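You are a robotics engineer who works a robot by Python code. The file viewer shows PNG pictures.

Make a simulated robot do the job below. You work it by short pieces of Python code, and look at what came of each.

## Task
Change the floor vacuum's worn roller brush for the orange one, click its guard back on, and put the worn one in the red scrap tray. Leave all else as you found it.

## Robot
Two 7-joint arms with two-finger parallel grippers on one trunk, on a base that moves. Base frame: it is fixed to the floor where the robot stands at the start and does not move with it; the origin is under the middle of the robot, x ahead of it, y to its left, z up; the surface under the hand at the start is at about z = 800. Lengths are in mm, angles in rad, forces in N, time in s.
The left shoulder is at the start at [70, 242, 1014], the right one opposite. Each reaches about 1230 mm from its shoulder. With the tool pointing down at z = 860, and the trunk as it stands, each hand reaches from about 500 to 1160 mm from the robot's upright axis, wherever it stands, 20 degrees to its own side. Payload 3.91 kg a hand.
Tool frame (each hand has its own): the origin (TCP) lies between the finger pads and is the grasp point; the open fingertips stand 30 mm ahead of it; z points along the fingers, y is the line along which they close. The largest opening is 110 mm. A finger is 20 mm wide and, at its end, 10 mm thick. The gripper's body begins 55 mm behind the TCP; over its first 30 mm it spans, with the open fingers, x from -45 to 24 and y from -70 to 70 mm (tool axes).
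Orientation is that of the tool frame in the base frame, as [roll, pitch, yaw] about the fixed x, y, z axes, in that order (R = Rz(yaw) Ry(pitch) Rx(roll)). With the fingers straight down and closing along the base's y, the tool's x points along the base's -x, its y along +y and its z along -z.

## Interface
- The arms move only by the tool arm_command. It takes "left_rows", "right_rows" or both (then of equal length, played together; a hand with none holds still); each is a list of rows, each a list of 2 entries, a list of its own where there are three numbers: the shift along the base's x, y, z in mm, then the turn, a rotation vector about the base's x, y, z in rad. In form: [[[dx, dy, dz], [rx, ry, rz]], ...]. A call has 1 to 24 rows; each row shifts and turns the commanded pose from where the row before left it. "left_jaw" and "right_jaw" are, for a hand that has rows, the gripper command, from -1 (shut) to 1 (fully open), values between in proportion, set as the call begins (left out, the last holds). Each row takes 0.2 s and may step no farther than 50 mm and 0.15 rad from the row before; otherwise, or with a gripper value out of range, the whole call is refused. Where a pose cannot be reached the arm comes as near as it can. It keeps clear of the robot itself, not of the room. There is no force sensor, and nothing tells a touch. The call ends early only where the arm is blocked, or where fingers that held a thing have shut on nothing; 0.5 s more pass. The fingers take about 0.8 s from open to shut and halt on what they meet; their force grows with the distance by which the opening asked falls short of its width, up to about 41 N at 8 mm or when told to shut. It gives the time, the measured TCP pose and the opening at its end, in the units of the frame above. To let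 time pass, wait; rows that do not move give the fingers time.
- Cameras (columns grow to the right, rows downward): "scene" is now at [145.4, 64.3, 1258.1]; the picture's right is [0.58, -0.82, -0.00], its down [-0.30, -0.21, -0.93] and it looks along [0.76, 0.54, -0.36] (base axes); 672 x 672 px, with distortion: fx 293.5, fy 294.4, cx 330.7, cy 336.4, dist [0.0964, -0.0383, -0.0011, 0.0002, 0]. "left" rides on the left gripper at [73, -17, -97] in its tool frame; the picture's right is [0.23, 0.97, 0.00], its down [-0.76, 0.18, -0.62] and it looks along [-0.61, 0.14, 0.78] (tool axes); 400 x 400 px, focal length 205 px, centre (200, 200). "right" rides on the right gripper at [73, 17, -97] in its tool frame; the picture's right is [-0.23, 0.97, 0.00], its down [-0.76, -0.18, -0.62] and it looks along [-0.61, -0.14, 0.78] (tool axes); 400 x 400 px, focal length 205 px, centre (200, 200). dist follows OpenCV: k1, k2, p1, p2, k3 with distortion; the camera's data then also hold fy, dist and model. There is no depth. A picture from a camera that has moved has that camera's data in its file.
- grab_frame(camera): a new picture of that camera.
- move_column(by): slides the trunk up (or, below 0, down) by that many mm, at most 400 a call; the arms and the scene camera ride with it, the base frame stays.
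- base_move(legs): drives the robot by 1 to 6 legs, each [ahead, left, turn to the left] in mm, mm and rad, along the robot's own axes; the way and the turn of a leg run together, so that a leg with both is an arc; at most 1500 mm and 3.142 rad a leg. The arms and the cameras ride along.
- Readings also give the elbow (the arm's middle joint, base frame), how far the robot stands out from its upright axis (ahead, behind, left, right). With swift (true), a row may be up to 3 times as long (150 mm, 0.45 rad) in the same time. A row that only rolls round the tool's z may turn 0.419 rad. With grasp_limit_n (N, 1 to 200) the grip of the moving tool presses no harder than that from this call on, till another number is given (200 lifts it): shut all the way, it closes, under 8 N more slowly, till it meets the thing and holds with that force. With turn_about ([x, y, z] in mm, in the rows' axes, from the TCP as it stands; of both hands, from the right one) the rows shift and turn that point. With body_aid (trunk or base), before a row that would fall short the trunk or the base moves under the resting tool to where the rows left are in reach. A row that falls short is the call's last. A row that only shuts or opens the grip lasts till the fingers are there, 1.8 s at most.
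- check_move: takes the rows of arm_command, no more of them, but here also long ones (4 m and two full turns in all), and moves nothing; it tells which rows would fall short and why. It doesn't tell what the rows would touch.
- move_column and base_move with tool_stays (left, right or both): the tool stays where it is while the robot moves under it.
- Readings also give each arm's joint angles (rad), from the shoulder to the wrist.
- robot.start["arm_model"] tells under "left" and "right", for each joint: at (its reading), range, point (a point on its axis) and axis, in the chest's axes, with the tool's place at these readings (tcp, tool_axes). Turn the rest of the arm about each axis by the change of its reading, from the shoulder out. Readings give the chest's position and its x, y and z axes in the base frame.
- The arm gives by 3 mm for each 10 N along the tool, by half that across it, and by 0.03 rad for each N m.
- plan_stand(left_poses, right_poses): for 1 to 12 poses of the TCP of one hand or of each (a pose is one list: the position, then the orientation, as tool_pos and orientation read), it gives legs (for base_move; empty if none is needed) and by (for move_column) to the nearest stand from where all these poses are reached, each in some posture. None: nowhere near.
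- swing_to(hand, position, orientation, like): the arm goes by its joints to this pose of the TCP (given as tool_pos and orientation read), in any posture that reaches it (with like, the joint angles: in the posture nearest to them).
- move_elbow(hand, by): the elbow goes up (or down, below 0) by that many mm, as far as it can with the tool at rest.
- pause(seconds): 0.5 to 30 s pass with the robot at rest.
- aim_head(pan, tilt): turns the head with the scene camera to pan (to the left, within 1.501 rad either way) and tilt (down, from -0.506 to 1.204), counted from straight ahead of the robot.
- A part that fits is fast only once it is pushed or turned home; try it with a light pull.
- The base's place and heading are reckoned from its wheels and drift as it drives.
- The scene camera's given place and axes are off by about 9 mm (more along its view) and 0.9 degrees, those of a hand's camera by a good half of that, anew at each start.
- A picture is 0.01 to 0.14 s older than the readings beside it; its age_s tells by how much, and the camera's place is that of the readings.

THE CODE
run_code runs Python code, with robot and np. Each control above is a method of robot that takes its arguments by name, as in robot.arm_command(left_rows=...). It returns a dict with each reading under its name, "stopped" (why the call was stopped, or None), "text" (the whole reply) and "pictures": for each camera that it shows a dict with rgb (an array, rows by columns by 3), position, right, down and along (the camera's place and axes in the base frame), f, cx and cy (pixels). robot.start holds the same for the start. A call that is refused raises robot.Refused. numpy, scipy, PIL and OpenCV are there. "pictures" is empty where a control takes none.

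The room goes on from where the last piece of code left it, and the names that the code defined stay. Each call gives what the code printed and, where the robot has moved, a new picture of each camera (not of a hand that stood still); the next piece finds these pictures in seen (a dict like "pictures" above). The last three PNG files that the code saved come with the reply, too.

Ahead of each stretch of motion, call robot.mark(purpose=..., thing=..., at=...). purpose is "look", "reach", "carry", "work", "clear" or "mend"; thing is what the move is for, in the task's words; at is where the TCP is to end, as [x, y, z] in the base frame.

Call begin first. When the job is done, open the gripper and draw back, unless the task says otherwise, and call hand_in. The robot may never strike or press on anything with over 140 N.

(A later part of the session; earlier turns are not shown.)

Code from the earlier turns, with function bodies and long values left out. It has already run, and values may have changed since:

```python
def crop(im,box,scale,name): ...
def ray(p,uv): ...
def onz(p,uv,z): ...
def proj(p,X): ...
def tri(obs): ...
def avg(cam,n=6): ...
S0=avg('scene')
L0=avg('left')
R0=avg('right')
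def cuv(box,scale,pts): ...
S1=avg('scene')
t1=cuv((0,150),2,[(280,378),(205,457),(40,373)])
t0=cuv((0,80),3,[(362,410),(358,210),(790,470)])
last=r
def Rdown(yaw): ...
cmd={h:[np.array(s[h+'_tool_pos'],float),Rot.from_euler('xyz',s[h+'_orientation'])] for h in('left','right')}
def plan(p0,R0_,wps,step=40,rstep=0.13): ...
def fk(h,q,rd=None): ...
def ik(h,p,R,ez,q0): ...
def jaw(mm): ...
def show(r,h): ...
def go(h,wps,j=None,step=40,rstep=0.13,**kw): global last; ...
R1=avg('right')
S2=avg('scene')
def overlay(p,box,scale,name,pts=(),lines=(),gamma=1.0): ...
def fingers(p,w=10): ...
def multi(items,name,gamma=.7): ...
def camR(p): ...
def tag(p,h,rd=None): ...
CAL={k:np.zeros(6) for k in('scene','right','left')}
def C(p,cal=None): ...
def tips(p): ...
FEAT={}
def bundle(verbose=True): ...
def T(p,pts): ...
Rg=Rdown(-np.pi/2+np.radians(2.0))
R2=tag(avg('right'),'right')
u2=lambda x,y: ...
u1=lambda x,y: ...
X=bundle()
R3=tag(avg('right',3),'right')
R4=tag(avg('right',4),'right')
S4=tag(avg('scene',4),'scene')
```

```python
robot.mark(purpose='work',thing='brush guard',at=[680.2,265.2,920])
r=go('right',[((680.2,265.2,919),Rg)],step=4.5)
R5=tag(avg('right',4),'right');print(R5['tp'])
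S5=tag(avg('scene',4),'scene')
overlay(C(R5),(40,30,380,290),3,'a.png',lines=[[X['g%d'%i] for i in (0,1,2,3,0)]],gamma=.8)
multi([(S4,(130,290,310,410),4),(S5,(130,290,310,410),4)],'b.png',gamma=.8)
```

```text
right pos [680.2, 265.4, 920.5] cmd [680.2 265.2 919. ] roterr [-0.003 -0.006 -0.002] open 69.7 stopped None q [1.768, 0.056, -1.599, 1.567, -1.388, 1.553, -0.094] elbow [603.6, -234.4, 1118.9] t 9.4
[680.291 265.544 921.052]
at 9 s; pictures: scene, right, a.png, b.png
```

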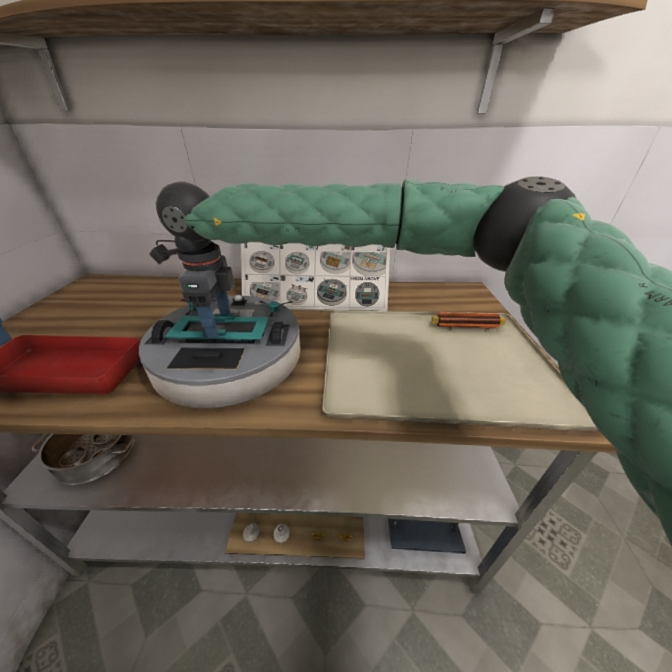

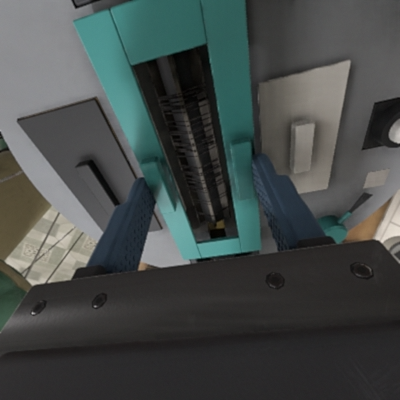

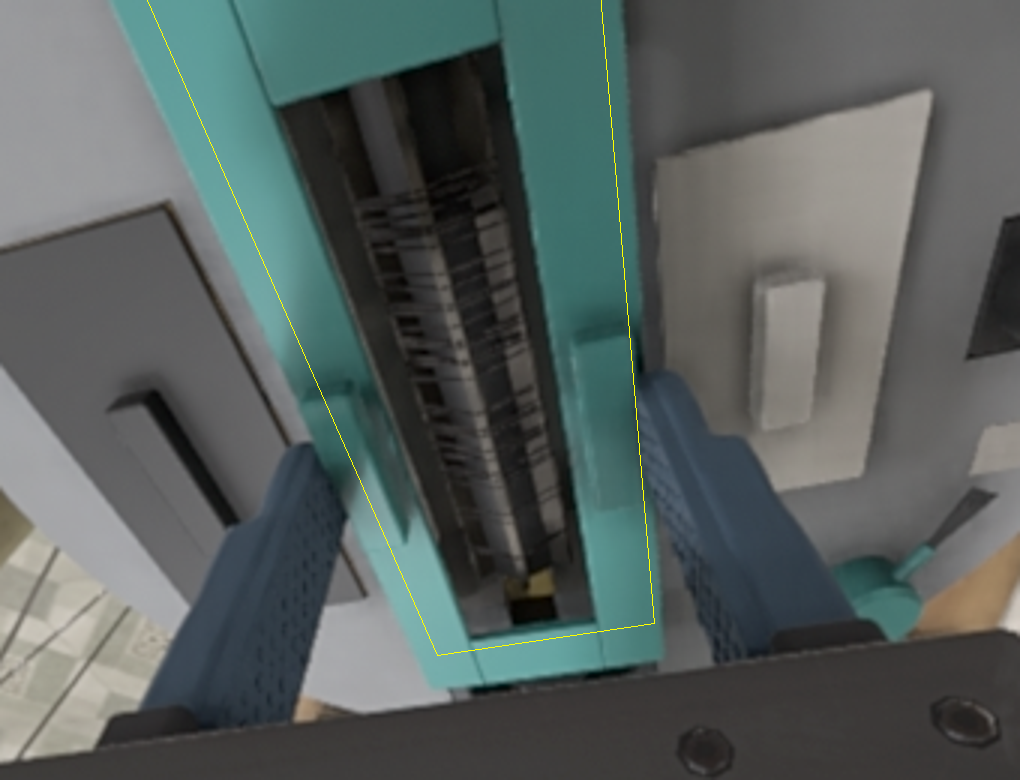

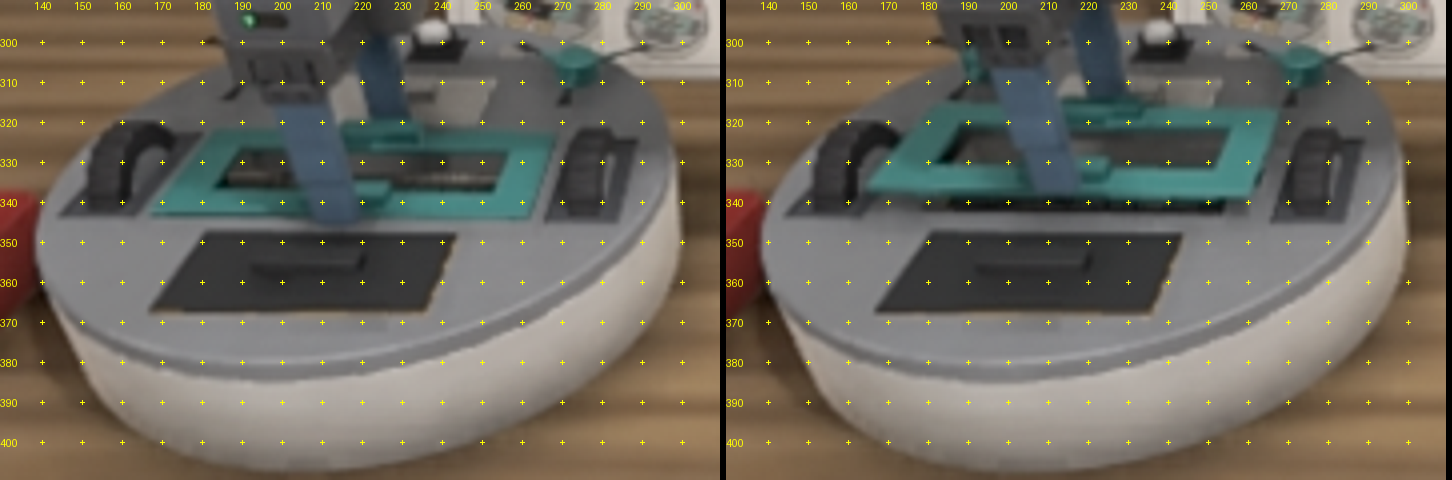

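```python
for z in (0,450,900): print(z,onz(C(R1),[(70,130),(20,190),(20,260),(5,300)],z))
for pk in [(600,-280,965),(580,-330,965)]:
    q,c=ik('right',np.array(pk),Rg,1080,last['right_joint angles']);print(q,fk('right',q)[2][3])
rows,_,_=plan(*cmd['right'],[((680,265,975),Rg),((590,-300,965),)])
print(robot.check_move(right_rows=rows)['text'])
```

```text
0 [[  -73.222   105.457     0.   ]
 [ -618.059  -193.066     0.   ]
 [-1156.423  -858.859     0.   ]
 [-1835.733 -1468.086     0.   ]]
450 [[ 238.388  205.983  450.   ]
 [ -82.243   30.305  450.   ]
 [-399.064 -361.507  450.   ]
 [-798.831 -720.031  450.   ]]
900 [[549.999 306.508 900.   ]
 [453.574 253.676 900.   ]
 [358.295 135.844 900.   ]
 [238.071  28.024 900.   ]]
[ 1.798  1.093 -1.532  2.176 -1.346  1.705 -0.505] [ 344.078 -703.713 1080.   ]
[ 1.86   1.201 -1.593  2.205 -1.338  1.704 -0.587] [ 290.498 -731.515 1080.   ]
every row is in reach
at 9 s; pictures: scene
```

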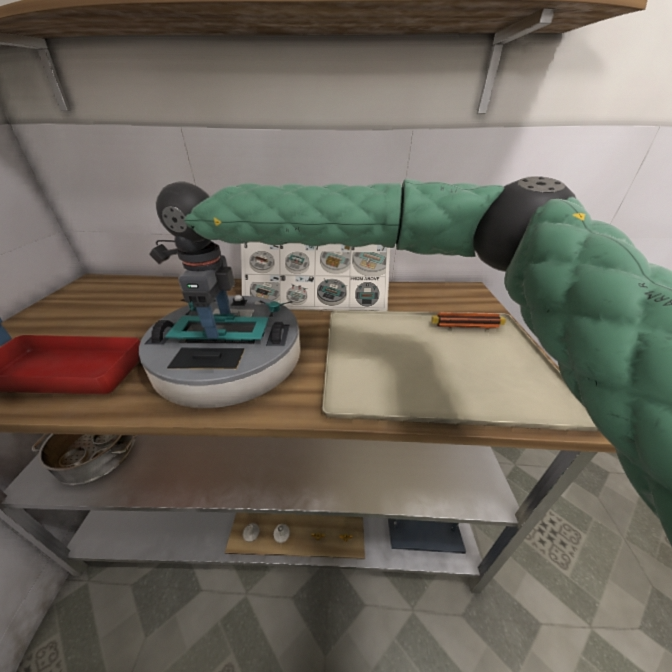

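```python
print(onz(C(R1),[(145,268),(150,262)],0))
robot.mark(purpose='carry',thing='brush guard',at=[585,-300,965])
r=go('right',[((680.2,265.2,960),Rg,21),((677,245,978),),((672,210,982),),((590,-270,967),),((585,-300,965),None,16)],step=45)
R6=tag(avg('right',4),'right');print(R6['tp'])
S6=tag(avg('scene',8),'scene')
multi([(S6,(150,300,290,370),9)],'a.png',gamma=.6)
multi([(R6,(0,0,400,290),3)],'b.png',gamma=.7)
```

```text
[[ -113.891 -1169.615     0.   ]
 [  -38.88  -1090.938     0.   ]]
right pos [581.7, -297.7, 967.3] cmd [ 585. -300.  965.] roterr [ 0.    -0.003 -0.005] open 69.7 stopped None q [1.824, 1.148, -1.534, 2.224, -1.33, 1.716, -0.51] elbow [316.7, -721.0, 1077.8] t 13.4
[ 583.243 -299.365  966.904]
at 13 s; pictures: scene, right, a.png, b.png
```

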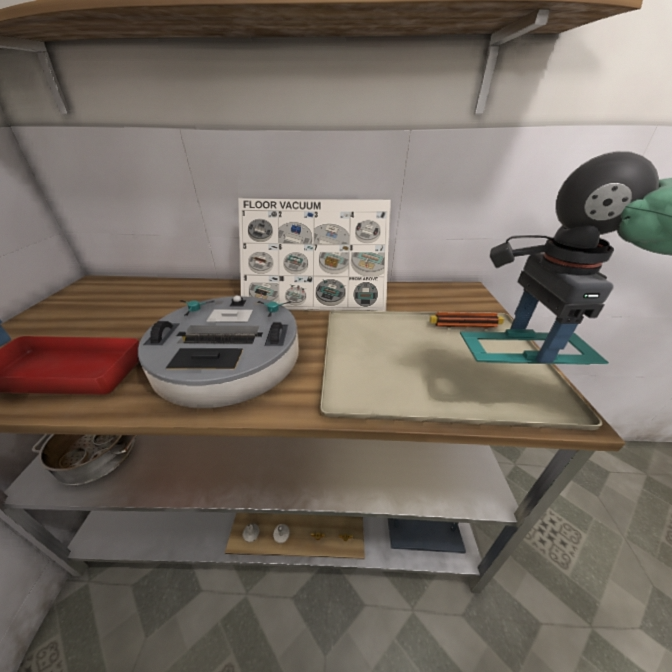

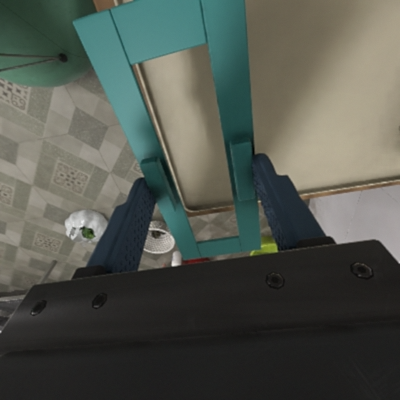

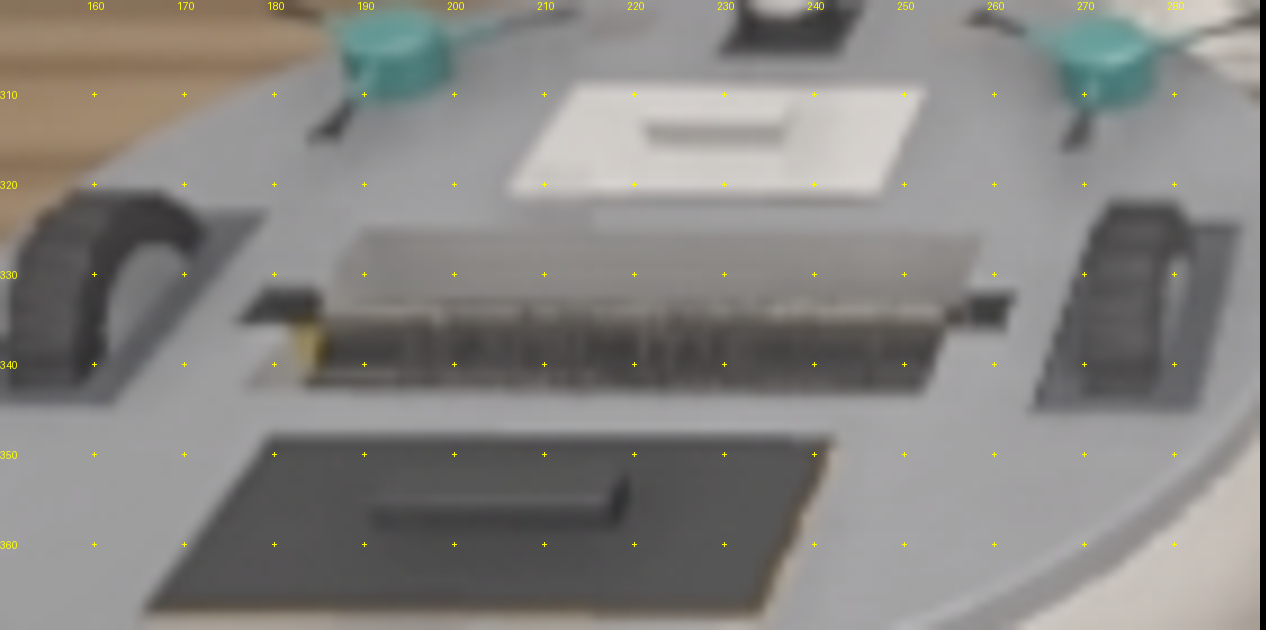

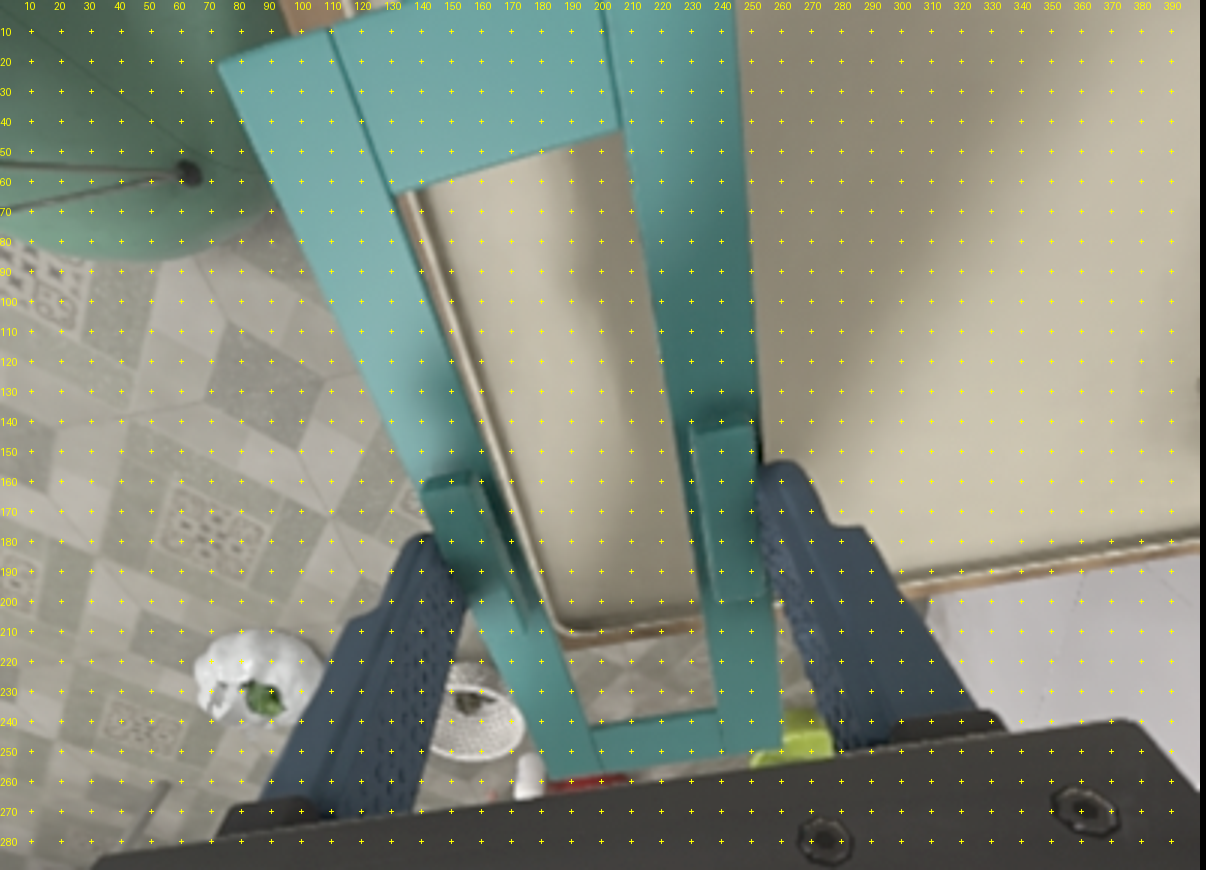

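```python
print('well',onz(C(S6),[(176.5,342.5),(190,325),(259,325.5),(252,343.2)],872))
print('slots',onz(C(S6),[(176,335.3),(179,331.7),(262,332.2),(261,336)],872))
print('table',onz(C(S0),[(304,332),(166,396)],800),onz(C(S1),[(82,276)],800))
print('corner of room',tri([(C(S0),(298,230)),(C(S1),(10,123))]))
print('wall base',onz(C(S0),[(207,577),(120,665)],0),onz(C(L0),[(272,78),(303,0)],0))
multi([(S0,(60,480,300,672),4)],'a.png',gamma=.6)
```

```text
well [[641.308 337.812 872.   ]
 [706.029 339.46  872.   ]
 [712.566 189.555 872.   ]
 [646.509 187.374 872.   ]]
slots [[665.936 350.63  872.   ]
 [679.253 350.736 872.   ]
 [686.853 176.657 872.   ]
 [672.691 175.358 872.   ]]
table [[1075.98   857.861  800.   ]
 [ 478.623  849.92   800.   ]] [[1080.723  879.05   800.   ]]
corner of room (array([1185.928,  962.055, 1210.334]), [array([ 0.1, -0.2]), array([-0. ,  0.3])])
wall base [[493.718 872.789   0.   ]
 [199.85  875.437   0.   ]] [[501.744 888.514   0.   ]
 [234.775 890.525   0.   ]]
at 13 s; pictures: a.png
```

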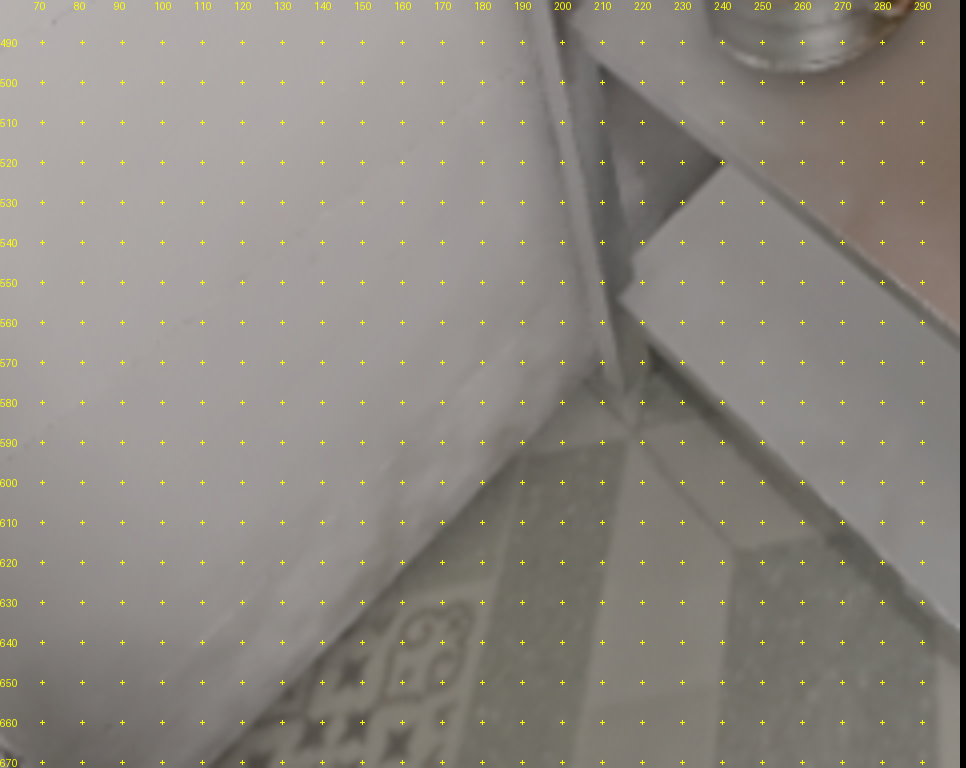

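```python
robot.mark(purpose='reach',thing='worn roller brush',at=[680,265,872])
tgt=np.array([680,272,1000.])
q,c=ik('left',tgt,Rg,1030,[1.547,0.953,-1.186,2.003,1.717,-1.908,-0.46])
last=robot.swing_to(hand='left',position=tgt.tolist(),orientation=Rg.as_euler('xyz').tolist(),like=q.tolist())
cmd['left']=[tgt,Rg];show(last,'left');print(last['text'])
L1=tag(avg('left',8),'left');print(L1['tp']);S7=tag(avg('scene',4),'scene')
overlay(C(L1),(40,0,360,260),4,'a.png',lines=[[X['g%d'%i] for i in (0,1,2,3,0)]],pts=[X[k] for k in('lid','lid2','lid3','bat1','bat2')],gamma=.8)
```

```text
left pos [679.9, 272.7, 1000.6] cmd [ 680.  272. 1000.] roterr [ 0.001 -0.003  0.001] open 109.9 stopped None q [1.6, 0.965, -1.243, 1.995, 1.728, -1.878, -0.478] elbow [406.2, 665.7, 1038.5] t 20.5
t: 20.5
left_tool_pos: [679.9, 272.7, 1000.6]
left_orientation: [3.139, -0.001, 1.607]
left_opening: 109.9
left_joint angles: [1.6, 0.965, -1.243, 1.995, 1.728, -1.878, -0.478]
left_elbow: [406.2, 665.7, 1038.5]
right_tool_pos: [581.2, -300.0, 965.6]
right_orientation: [3.139, 0.0, 1.601]
right_opening: 69.7
right_joint angles: [1.838, 1.152, -1.548, 2.229, -1.33, 1.71, -0.508]
right_elbow: [314.7, -718.6, 1082.5]
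trunk travel left (down, up): [-459.0, 481.0]
robot x, y, heading: [0.1, 0.8, -0.001]
stands out: [750.0, 270.0, 758.0, 803.0]
chest position: [9.3, -0.9, 1016.3]
chest axes: [[1.0, 0.0, -0.0081], [0.0, 1.0, 0.0004], [0.0081, -0.0004, 1.0]]
head pan, tilt: [0.052, 0.6]
[ 681.204  272.586 1000.193]
at 20 s; pictures: scene, left, a.png
```

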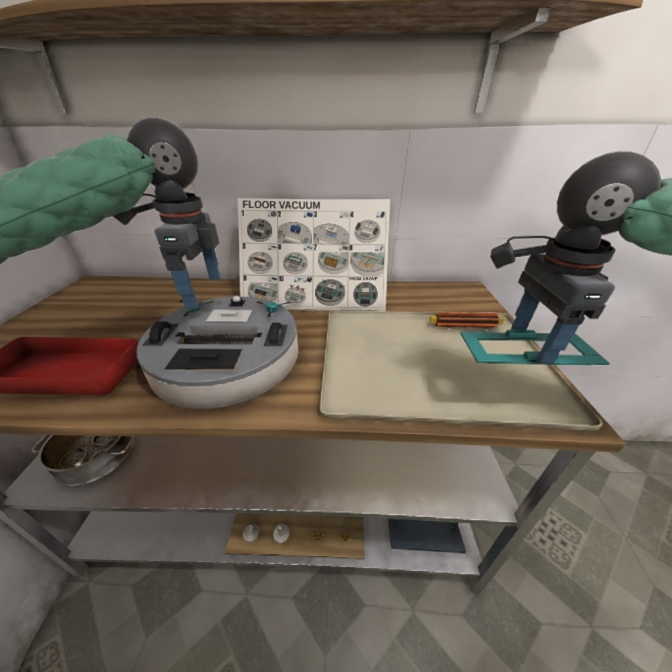

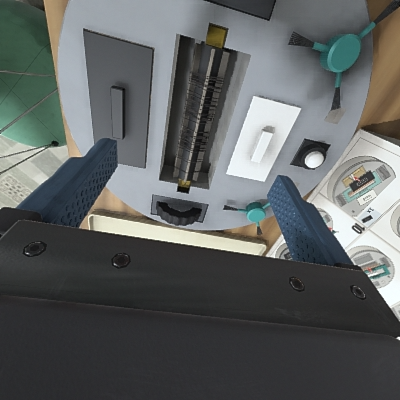

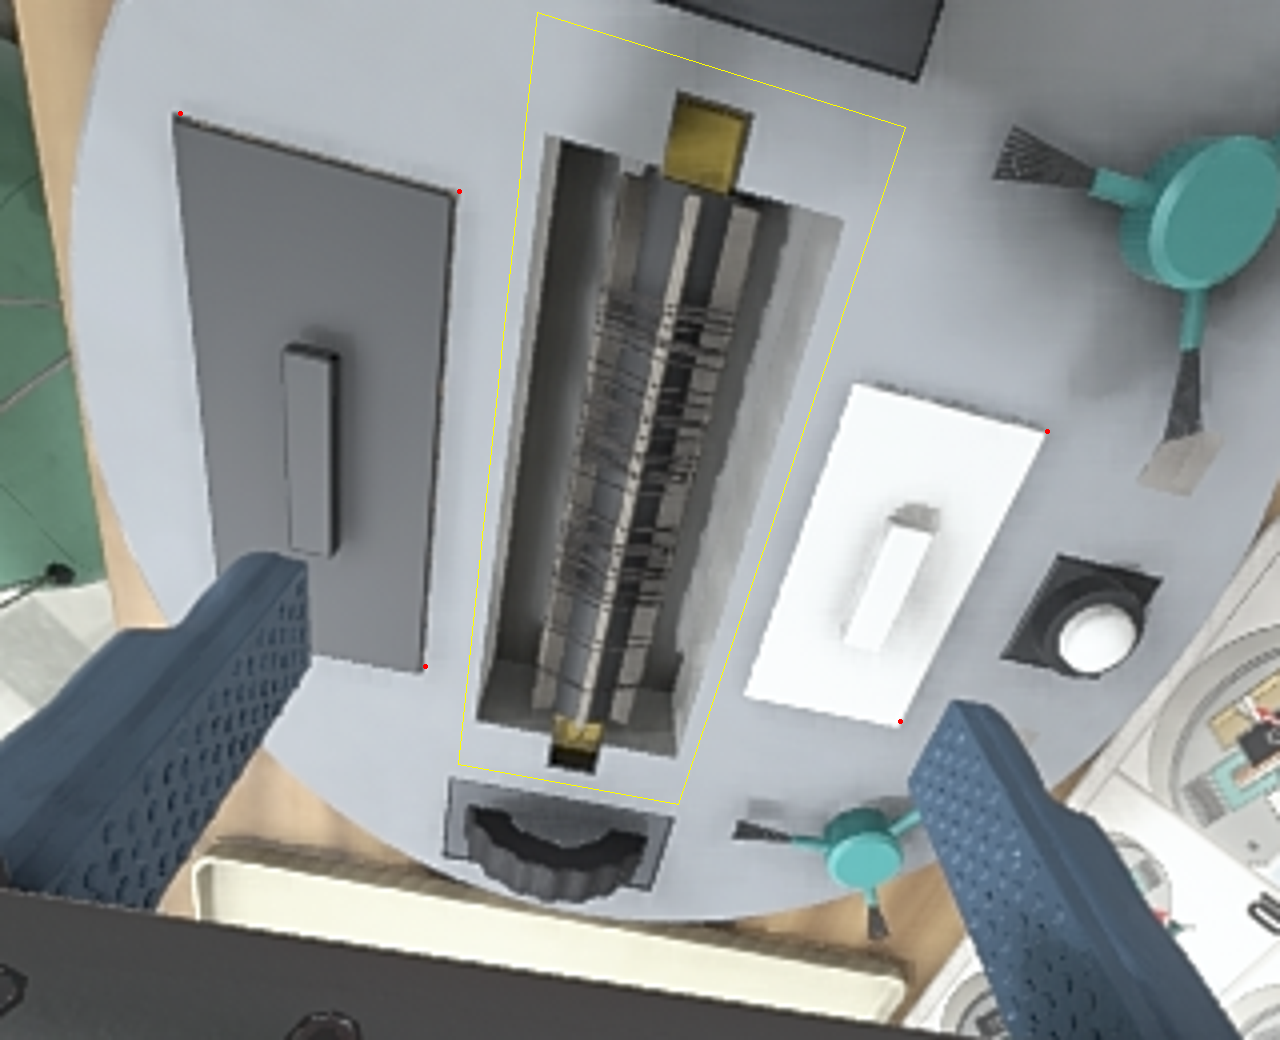

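```python
l1=lambda x,y:cuv((40,0),4,[(x,y)])[0]
u3=lambda x,y:cuv((40,30),3,[(x,y)])[0]
for k,uv in dict(lid=(458,193),lid2=(172,112),lid3=(422,673),bat1=(1048,430),bat2=(897,727)).items():FEAT[k].append((L1,l1(*uv)))
FEAT['bat3']=[(L1,l1(853,383)),(R1,u1(758,238)),(R2,u2(855,309)),(R3,u3(679,175)),(S6,(205.7,321.2))]
FEAT['bat4']=[(L1,l1(744,695)),(R1,u1(774,492)),(R2,u2(877,749)),(R3,u3(689,546)),(S6,(247.3,321.5))]
FEAT['lid'].append((R3,u3(139,212)));FEAT['lid3'].append((R3,u3(360,633)));FEAT['bat1'].append((R3,u3(997,98)))
FEAT['p0']=[(L1,l1(546,135)),(S6,(176.5,342.5))];FEAT['p1']=[(L1,l1(845,220)),(S6,(190,325))]
FEAT['p2']=[(L1,l1(676,757)),(S6,(259,325.5))];FEAT['p3']=[(L1,l1(475,720)),(S6,(252,343.2))]
X=bundle(False);print(CAL)
for k in X:
    if k[0] in 'glbp':print(k,X[k])
zt=871
print('well',onz(C(L1),[l1(546,135),l1(845,220),l1(676,757),l1(475,720)],zt))
print('slot+',onz(C(L1),[l1(678,91),l1(755,114),l1(735,190),l1(660,168)],zt))
print('slot-',onz(C(L1),[l1(548,765),l1(595,774),l1(603,743),l1(553,734)],zt))
for z in (850,856,862):
    print(z,'brush',onz(C(L1),[l1(622,172),l1(760,211),l1(531,706),l1(630,723),l1(692,196),l1(586,721)],z).round(1).tolist())
multi([(L1,(190,15,240,65),11),(L1,(160,155,210,205),11)],'a.png',gamma=.7)
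```

```text
{'scene': array([ 4.121, -5.529, 11.052, -0.008,  0.002,  0.001]), 'right': array([ 0.915, -3.682,  3.729,  0.008, -0.006, -0.008]), 'left': array([ 2.212,  0.355,  3.487, -0.001, -0.005, -0.   ])}
g0 [638.183 357.361 872.775]
g1 [715.307 360.019 873.216]
g2 [721.774 173.532 872.742]
g3 [645.642 170.549 872.526]
b0 [ 839.319 -230.538  823.767]
b1 [ 842.657 -398.895  823.331]
lid [626.231 325.089 870.647]
lid2 [567.246 323.03  870.538]
lid3 [630.613 203.106 870.746]
bat1 [776.817 315.082 873.711]
bat2 [781.399 223.977 871.164]
bat3 [725.987 312.723 871.06 ]
bat4 [729.317 221.224 870.734]
p0 [643.219 339.671 870.44 ]
p1 [710.694 342.504 869.003]
p2 [716.047 191.094 869.514]
p3 [648.76  188.557 870.116]
well [[643.239 339.716 871.   ]
 [710.279 342.513 871.   ]
 [715.608 192.234 871.   ]
 [648.754 189.29  871.   ]]
slot+ [[668.196 353.699 871.   ]
 [684.762 354.382 871.   ]
 [684.898 341.24  871.   ]
 [668.035 340.652 871.   ]]
slot- [[674.954 177.787 871.   ]
 [691.08  178.252 871.   ]
 [690.766 191.361 871.   ]
 [674.151 190.548 871.   ]]
850 brush [[659.9, 337.4, 850.0], [694.0, 338.8, 850.0], [665.4, 185.7, 850.0], [700.5, 187.9, 850.0], [677.3, 337.3, 850.0], [685.3, 184.7, 850.0]]
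856 brush [[660.0, 337.5, 856.0], [693.3, 338.9, 856.0], [665.4, 189.6, 856.0], [699.6, 191.8, 856.0], [676.9, 337.4, 856.0], [684.8, 188.6, 856.0]]
862 brush [[660.1, 337.6, 862.0], [692.6, 339.0, 862.0], [665.3, 193.5, 862.0], [698.7, 195.6, 862.0], [676.6, 337.6, 862.0], [684.3, 192.5, 862.0]]
at 20 s; pictures: a.png
```

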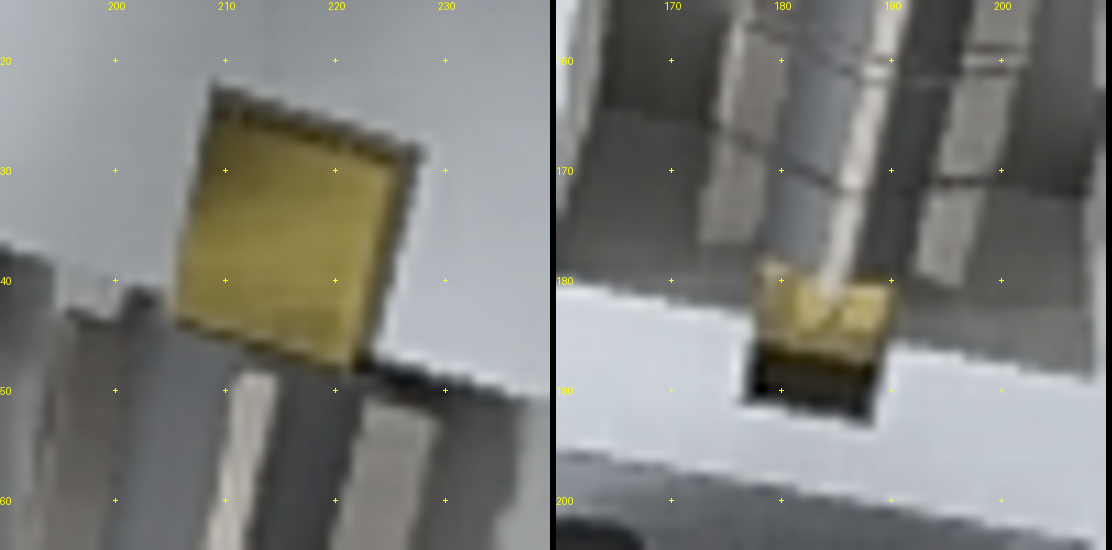

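```python
def onplane(p,uv,p0,n):
    d=ray(p,uv);o=np.array(p['position']);return o+d*(((np.array(p0)-o)@n)/(d@n))[:,None]
yv=np.radians(2.15);ex=np.array([np.cos(yv),np.sin(yv),0]);ey=np.array([-np.sin(yv),np.cos(yv),0]);W0=np.array([679.5,265.9,871])
print('top fin',onplane(C(S6),[(195,334.2),(245,334.6)],W0,ex))
print('yellow',onplane(C(S6),[(183.5,336),(183.7,340.5)],W0-7.5*ex,ex))
print('far block top near edge', onplane(C(L1),[(178.2,178.3),(190.2,180.3)],W0-73*ey,ey), onplane(C(L1),[(177.5,186.2),(189,188)],W0-87*ey,ey))
print('floor at far wall', onplane(C(L1),[l1(495,659),l1(675,692)],W0-75.3*ey,ey))
for xx in (5,10):
    P=onplane(C(L1),[l1(168,630),l1(122,630),l1(245,556),l1(0,745)],T(L1,[xx,0,0]),L1['tR'].apply([1,0,0]));print(L1['tR'].inv().apply(P-L1['tp']))
P=onplane(C(S1),cuv((345,200),9,[(758,475),(783,455),(735,590),(828,245),(843,235)]),T(R0,[7,0,0]),R0['tR'].apply([1,0,0]));print(R0['tR'].inv().apply(P-R0['tp']))
```

```text
top fin [[677.559 317.589 868.086]
 [681.504 212.517 868.239]]
yellow [[669.292 337.884 868.439]
 [669.183 340.786 856.726]]
far block top near edge [[673.63  192.628 862.989]
 [689.884 193.238 862.23 ]] [[675.274 178.68  861.39 ]
 [691.396 179.285 860.546]]
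floor at far wall [[649.378 189.416 830.478]
 [716.584 191.939 828.262]]
[[  5.    -67.542   9.795]
 [  5.    -72.539   7.55 ]
 [  5.    -67.105  36.665]
 [  5.    -72.238 -20.005]]
[[ 10.    -63.515   1.908]
 [ 10.    -68.134  -0.167]
 [ 10.    -63.111  26.746]
 [ 10.    -67.856 -25.638]]
[[  7.    -66.322   4.634]
 [  7.    -70.511   0.461]
 [  7.    -66.553  29.365]
 [  7.    -70.417 -40.881]
 [  7.    -72.87  -42.738]]
at 20 s; pictures: none, as the robot has not moved
```

```python
Rb=Rdown(-np.pi/2+yv)
robot.mark(purpose='reach',thing='worn roller brush',at=[679.5,266,874])
r=go('left',[((679.3,266,935),Rb,22),((679.3,265.9,908),Rb,14)],j=jaw(39))
L2=tag(avg('left',6),'left');print(L2['tp'])
def rect(c,a,b): return [c+sx*a*ex+sy*b*ey for sx,sy in((-1,-1),(-1,1),(1,1),(1,-1),(-1,-1))]
overlay(C(L2),(60,0,340,290),4,'a.png',lines=[rect(W0,33.5,75.3),rect(W0,8.2,88)]+fingers(L2),pts=[X[k] for k in('lid','lid2','lid3','bat1','bat2','bat3','bat4')],gamma=.8)
```

```text
left pos [678.8, 265.5, 908.4] cmd [679.3 265.9 908. ] roterr [ 0.004  0.001 -0.   ] open 39.3 stopped None q [1.555, 0.99, -1.367, 2.042, 1.642, -1.745, -0.478] elbow [400.3, 673.6, 1011.8] t 21.8
[679.959 266.237 908.354]
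at 22 s; pictures: scene, left, a.png
```

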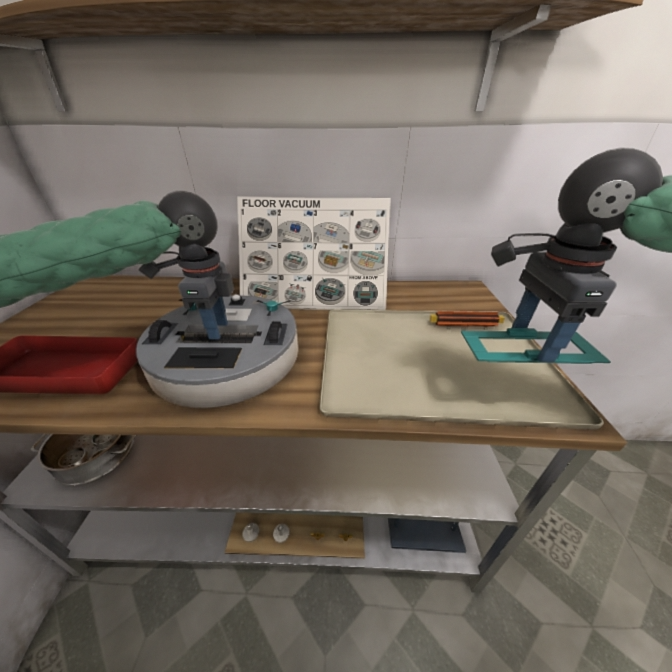

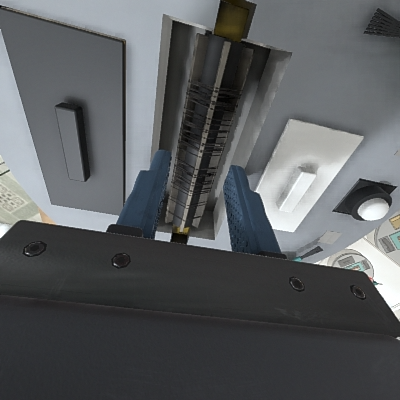

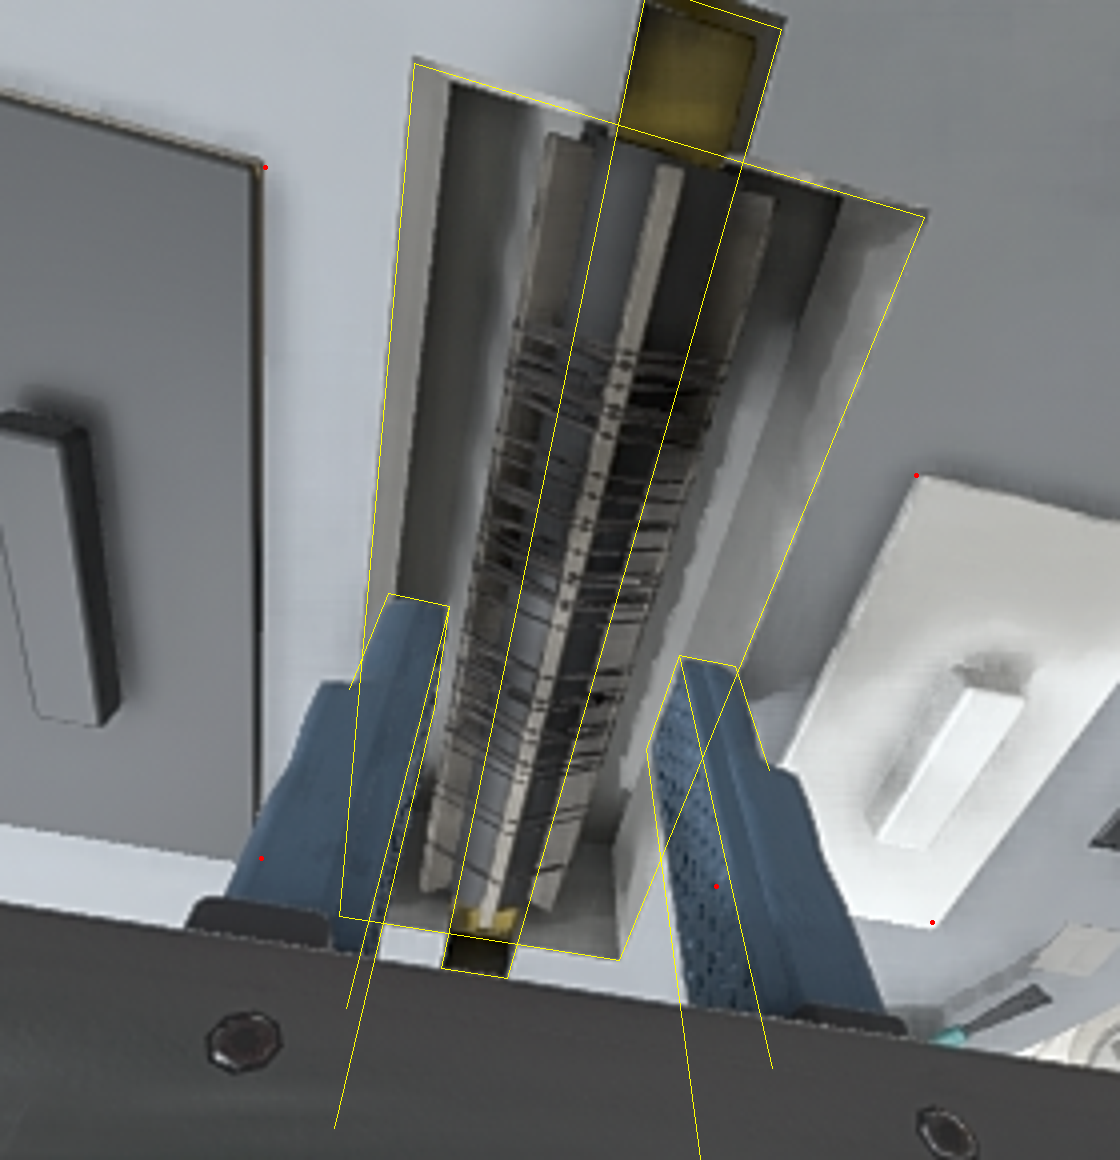

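```python
r=go('left',[((679.3,265.9,874.5),Rb,12)])
L3=tag(avg('left',4),'left');print(L3['tp'])
if r['stopped'] is None and r['left_tool_pos'][2]<878:
    r=go('left',[((679.3,265.9,874.5),Rb)],j=-1)
L4=tag(avg('left',6),'left');print(L4['tp'])
overlay(C(L4),(60,0,340,290),4,'a.png',lines=[rect(W0,33.5,75.3),rect(W0,8.2,88)],pts=[X[k] for k in('lid','lid2','lid3','bat1','bat2','bat3','bat4')],gamma=.7)
```

```text
left pos [679.1, 265.5, 874.7] cmd [679.3 265.9 874.5] roterr [ 0.006  0.001 -0.   ] open 39.3 stopped None q [1.515, 0.997, -1.391, 2.051, 1.599, -1.703, -0.48] elbow [392.0, 677.0, 1002.8] t 22.9
[680.151 266.629 874.192]
left pos [678.9, 265.2, 875.8] cmd [679.3 265.9 874.5] roterr [-0.004  0.002 -0.   ] open 36.7 stopped None q [1.513, 0.998, -1.389, 2.051, 1.602, -1.698, -0.483] elbow [392.0, 677.0, 1002.8] t 23.4
[680.059 266.932 875.888]
at 23 s; pictures: scene, left, a.png
```

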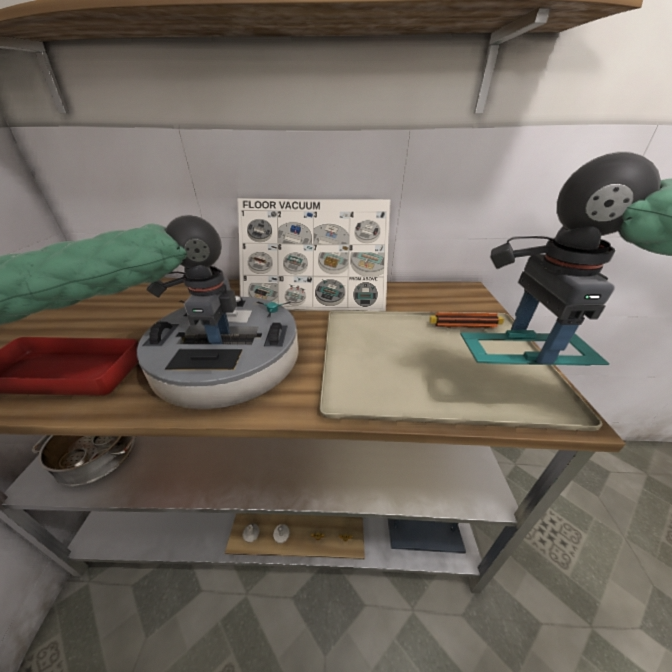

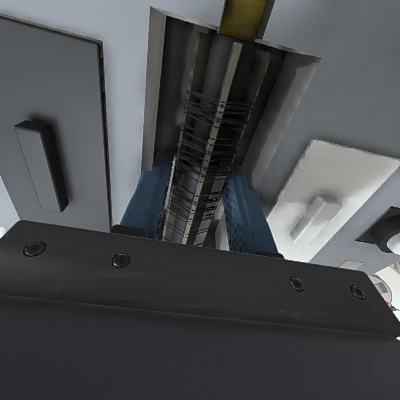

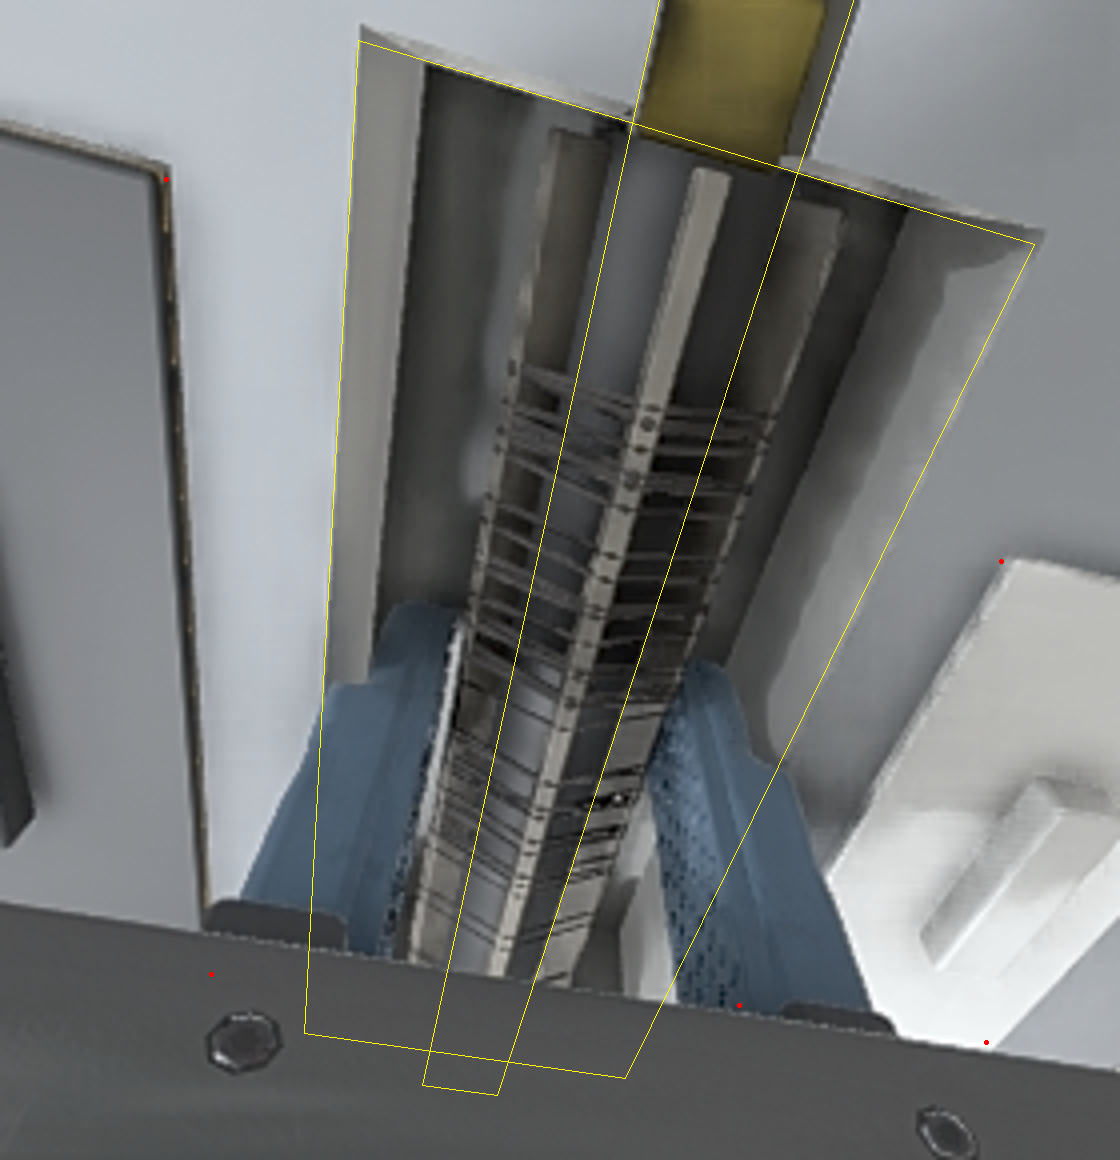

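```python
robot.mark(purpose='work',thing='worn roller brush',at=[679.3,265.9,896])
r=go('left',[((679.3,265.9,896),Rb,5.5)])
L5=tag(avg('left',4),'left');print(L5['tp']);S8=tag(avg('scene',4),'scene')
overlay(C(L5),(60,0,340,290),3,'a.png',lines=[rect(W0,33.5,75.3),rect(W0,8.2,88)],pts=[X[k] for k in('lid','lid2','lid3','bat1','bat2','bat3','bat4')],gamma=.7)
for a,b in zip(t0,t1): print('tray',tri([(C(L0),a),(C(S1),b)]))
print(onz(C(S0),[(225,385),(261,366),(328,393),(298,420)],846))
```

```text
left pos [678.6, 265.1, 895.1] cmd [679.3 265.9 896. ] roterr [-0.004  0.004 -0.   ] open 36.7 stopped None q [1.532, 0.995, -1.372, 2.044, 1.628, -1.724, -0.482] elbow [395.7, 674.0, 1008.5] t 24.6
[679.359 265.685 895.788]
tray (array([694.34 , 454.763, 838.722]), [array([-0. ,  0.1]), array([-0. ,  0.1])])
tray (array([571.438, 453.342, 835.727]), [array([-0.2,  0.3]), array([-0.2,  0.2])])
tray (array([691.709, 715.308, 835.038]), [array([-0.4,  0.9]), array([-0.4,  0.7])])
[[559.689 696.534 846.   ]
 [688.949 700.529 846.   ]
 [683.43  446.925 846.   ]
 [557.746 438.594 846.   ]]
at 25 s; pictures: scene, left, a.png
```

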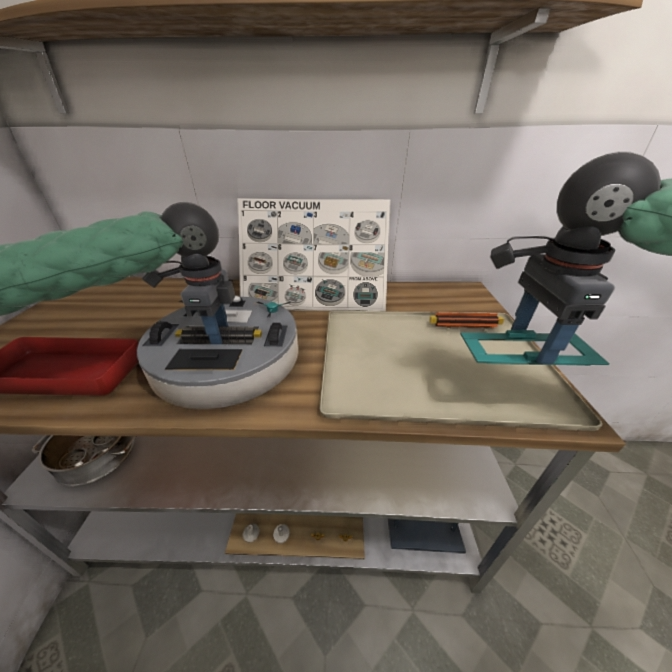

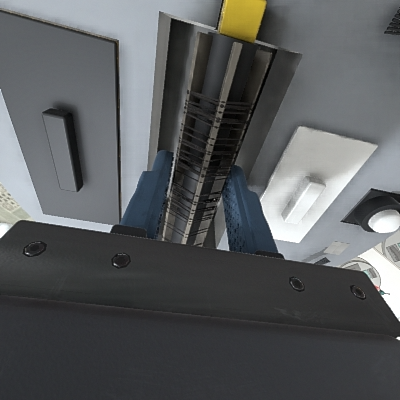

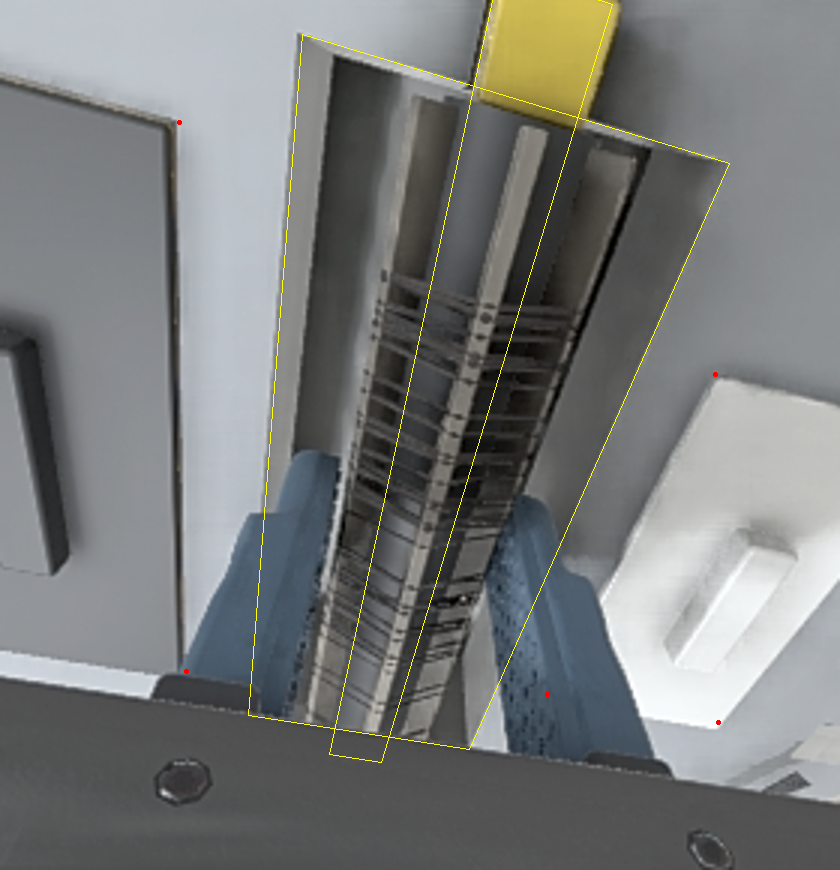

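```python
wp=[((679.3,265.9,950),Rb,28),((676,288,970),),((638,550,965),),((633,578,940),),((633,580,875),None,33),((633,580,848),None,14)]
rows,_,_=plan(*cmd['left'],[((679,266,965),),((633,580,960),),((633,580,846),),((633,580,960),),((720,100,960),),((841,-310,950),),((841,-315,840),),((841,-315,950),),((680,266,960),)],step=160)
print(robot.check_move(left_rows=rows)['text'])
robot.mark(purpose='carry',thing='worn roller brush to the red scrap tray',at=[633,580,847])
r=go('left',wp,step=45)
L6=tag(avg('left',4),'left');print(L6['tp']);S9=tag(avg('scene',6),'scene')
multi([(S9,(0,290,300,410),4.5)],'a.png',gamma=.7)
```

```text
every row is in reach
left pos [632.8, 580.4, 847.4] cmd [633. 580. 848.] roterr [-0.     0.005 -0.002] open 36.7 stopped None q [1.466, 1.459, -1.401, 1.939, 1.581, -1.634, -1.056] elbow [164.7, 775.4, 1013.8] t 28.5
[632.792 581.953 848.94 ]
at 28 s; pictures: scene, left, a.png
```

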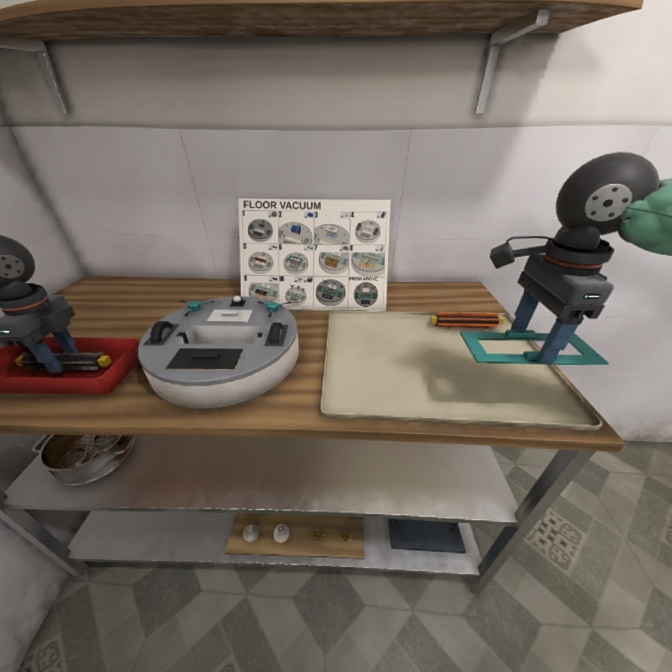

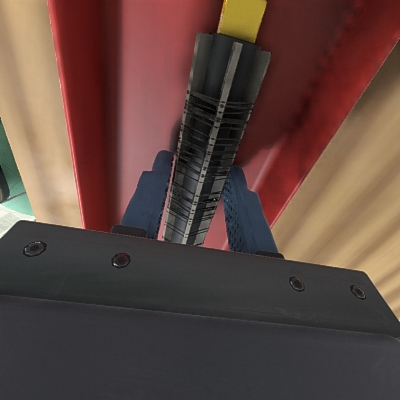

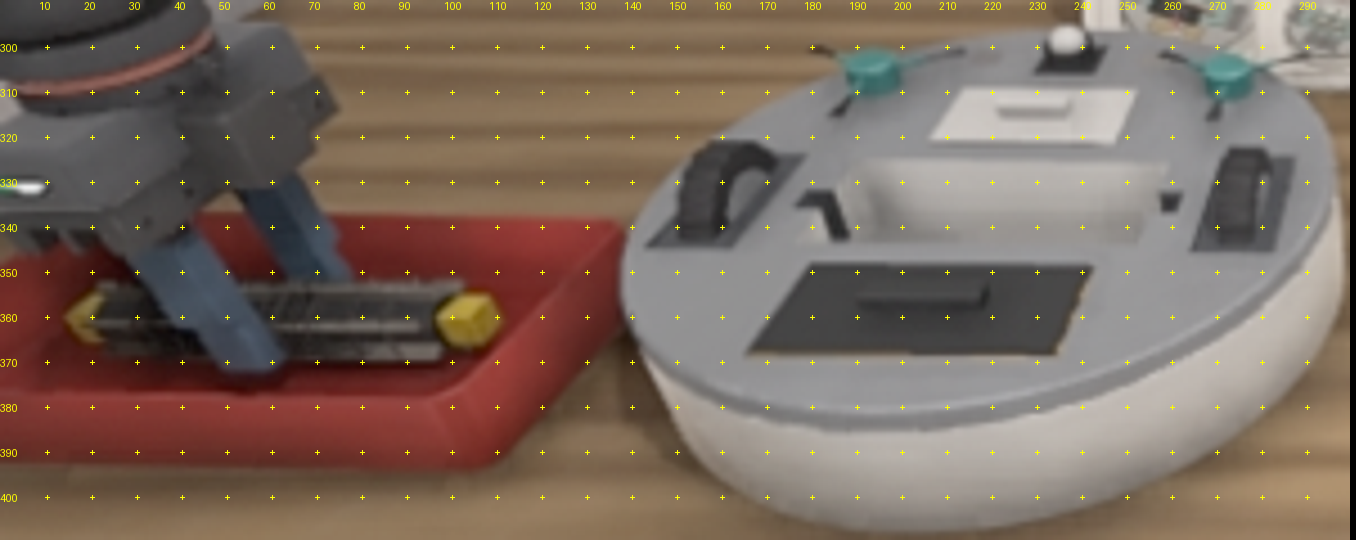

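```python
a=onplane(C(S9),[(103.7,360.5)],L6['tp'],ex);print(a, a-L6['tp'])
r=go('left',[((633,580,845),Rb)])
robot.mark(purpose='clear',thing='worn roller brush',at=[636,565,950])
r=go('left',[((633,580,845),Rb),((633,580,846),Rb),((633,580,860),Rb),((633,580,925),Rb),((636,565,952),Rb)],j=jaw(62))
L7=tag(avg('left',2),'left')
```

```text
[[635.928 498.437 824.38 ]] [[  3.135 -83.516 -24.56 ]]
left pos [632.9, 580.1, 845.8] cmd [633. 580. 845.] roterr [ 0.002  0.005 -0.002] open 36.7 stopped None q [1.463, 1.459, -1.403, 1.939, 1.578, -1.63, -1.054] elbow [164.7, 775.4, 1013.8] t 29.0
left pos [637.3, 566.7, 949.2] cmd [636. 565. 952.] roterr [-0.     0.005 -0.002] open 61.8 stopped None q [1.545, 1.412, -1.286, 1.92, 1.655, -1.812, -1.018] elbow [190.3, 771.9, 1023.3] t 31.0
at 31 s; pictures: scene, left
```

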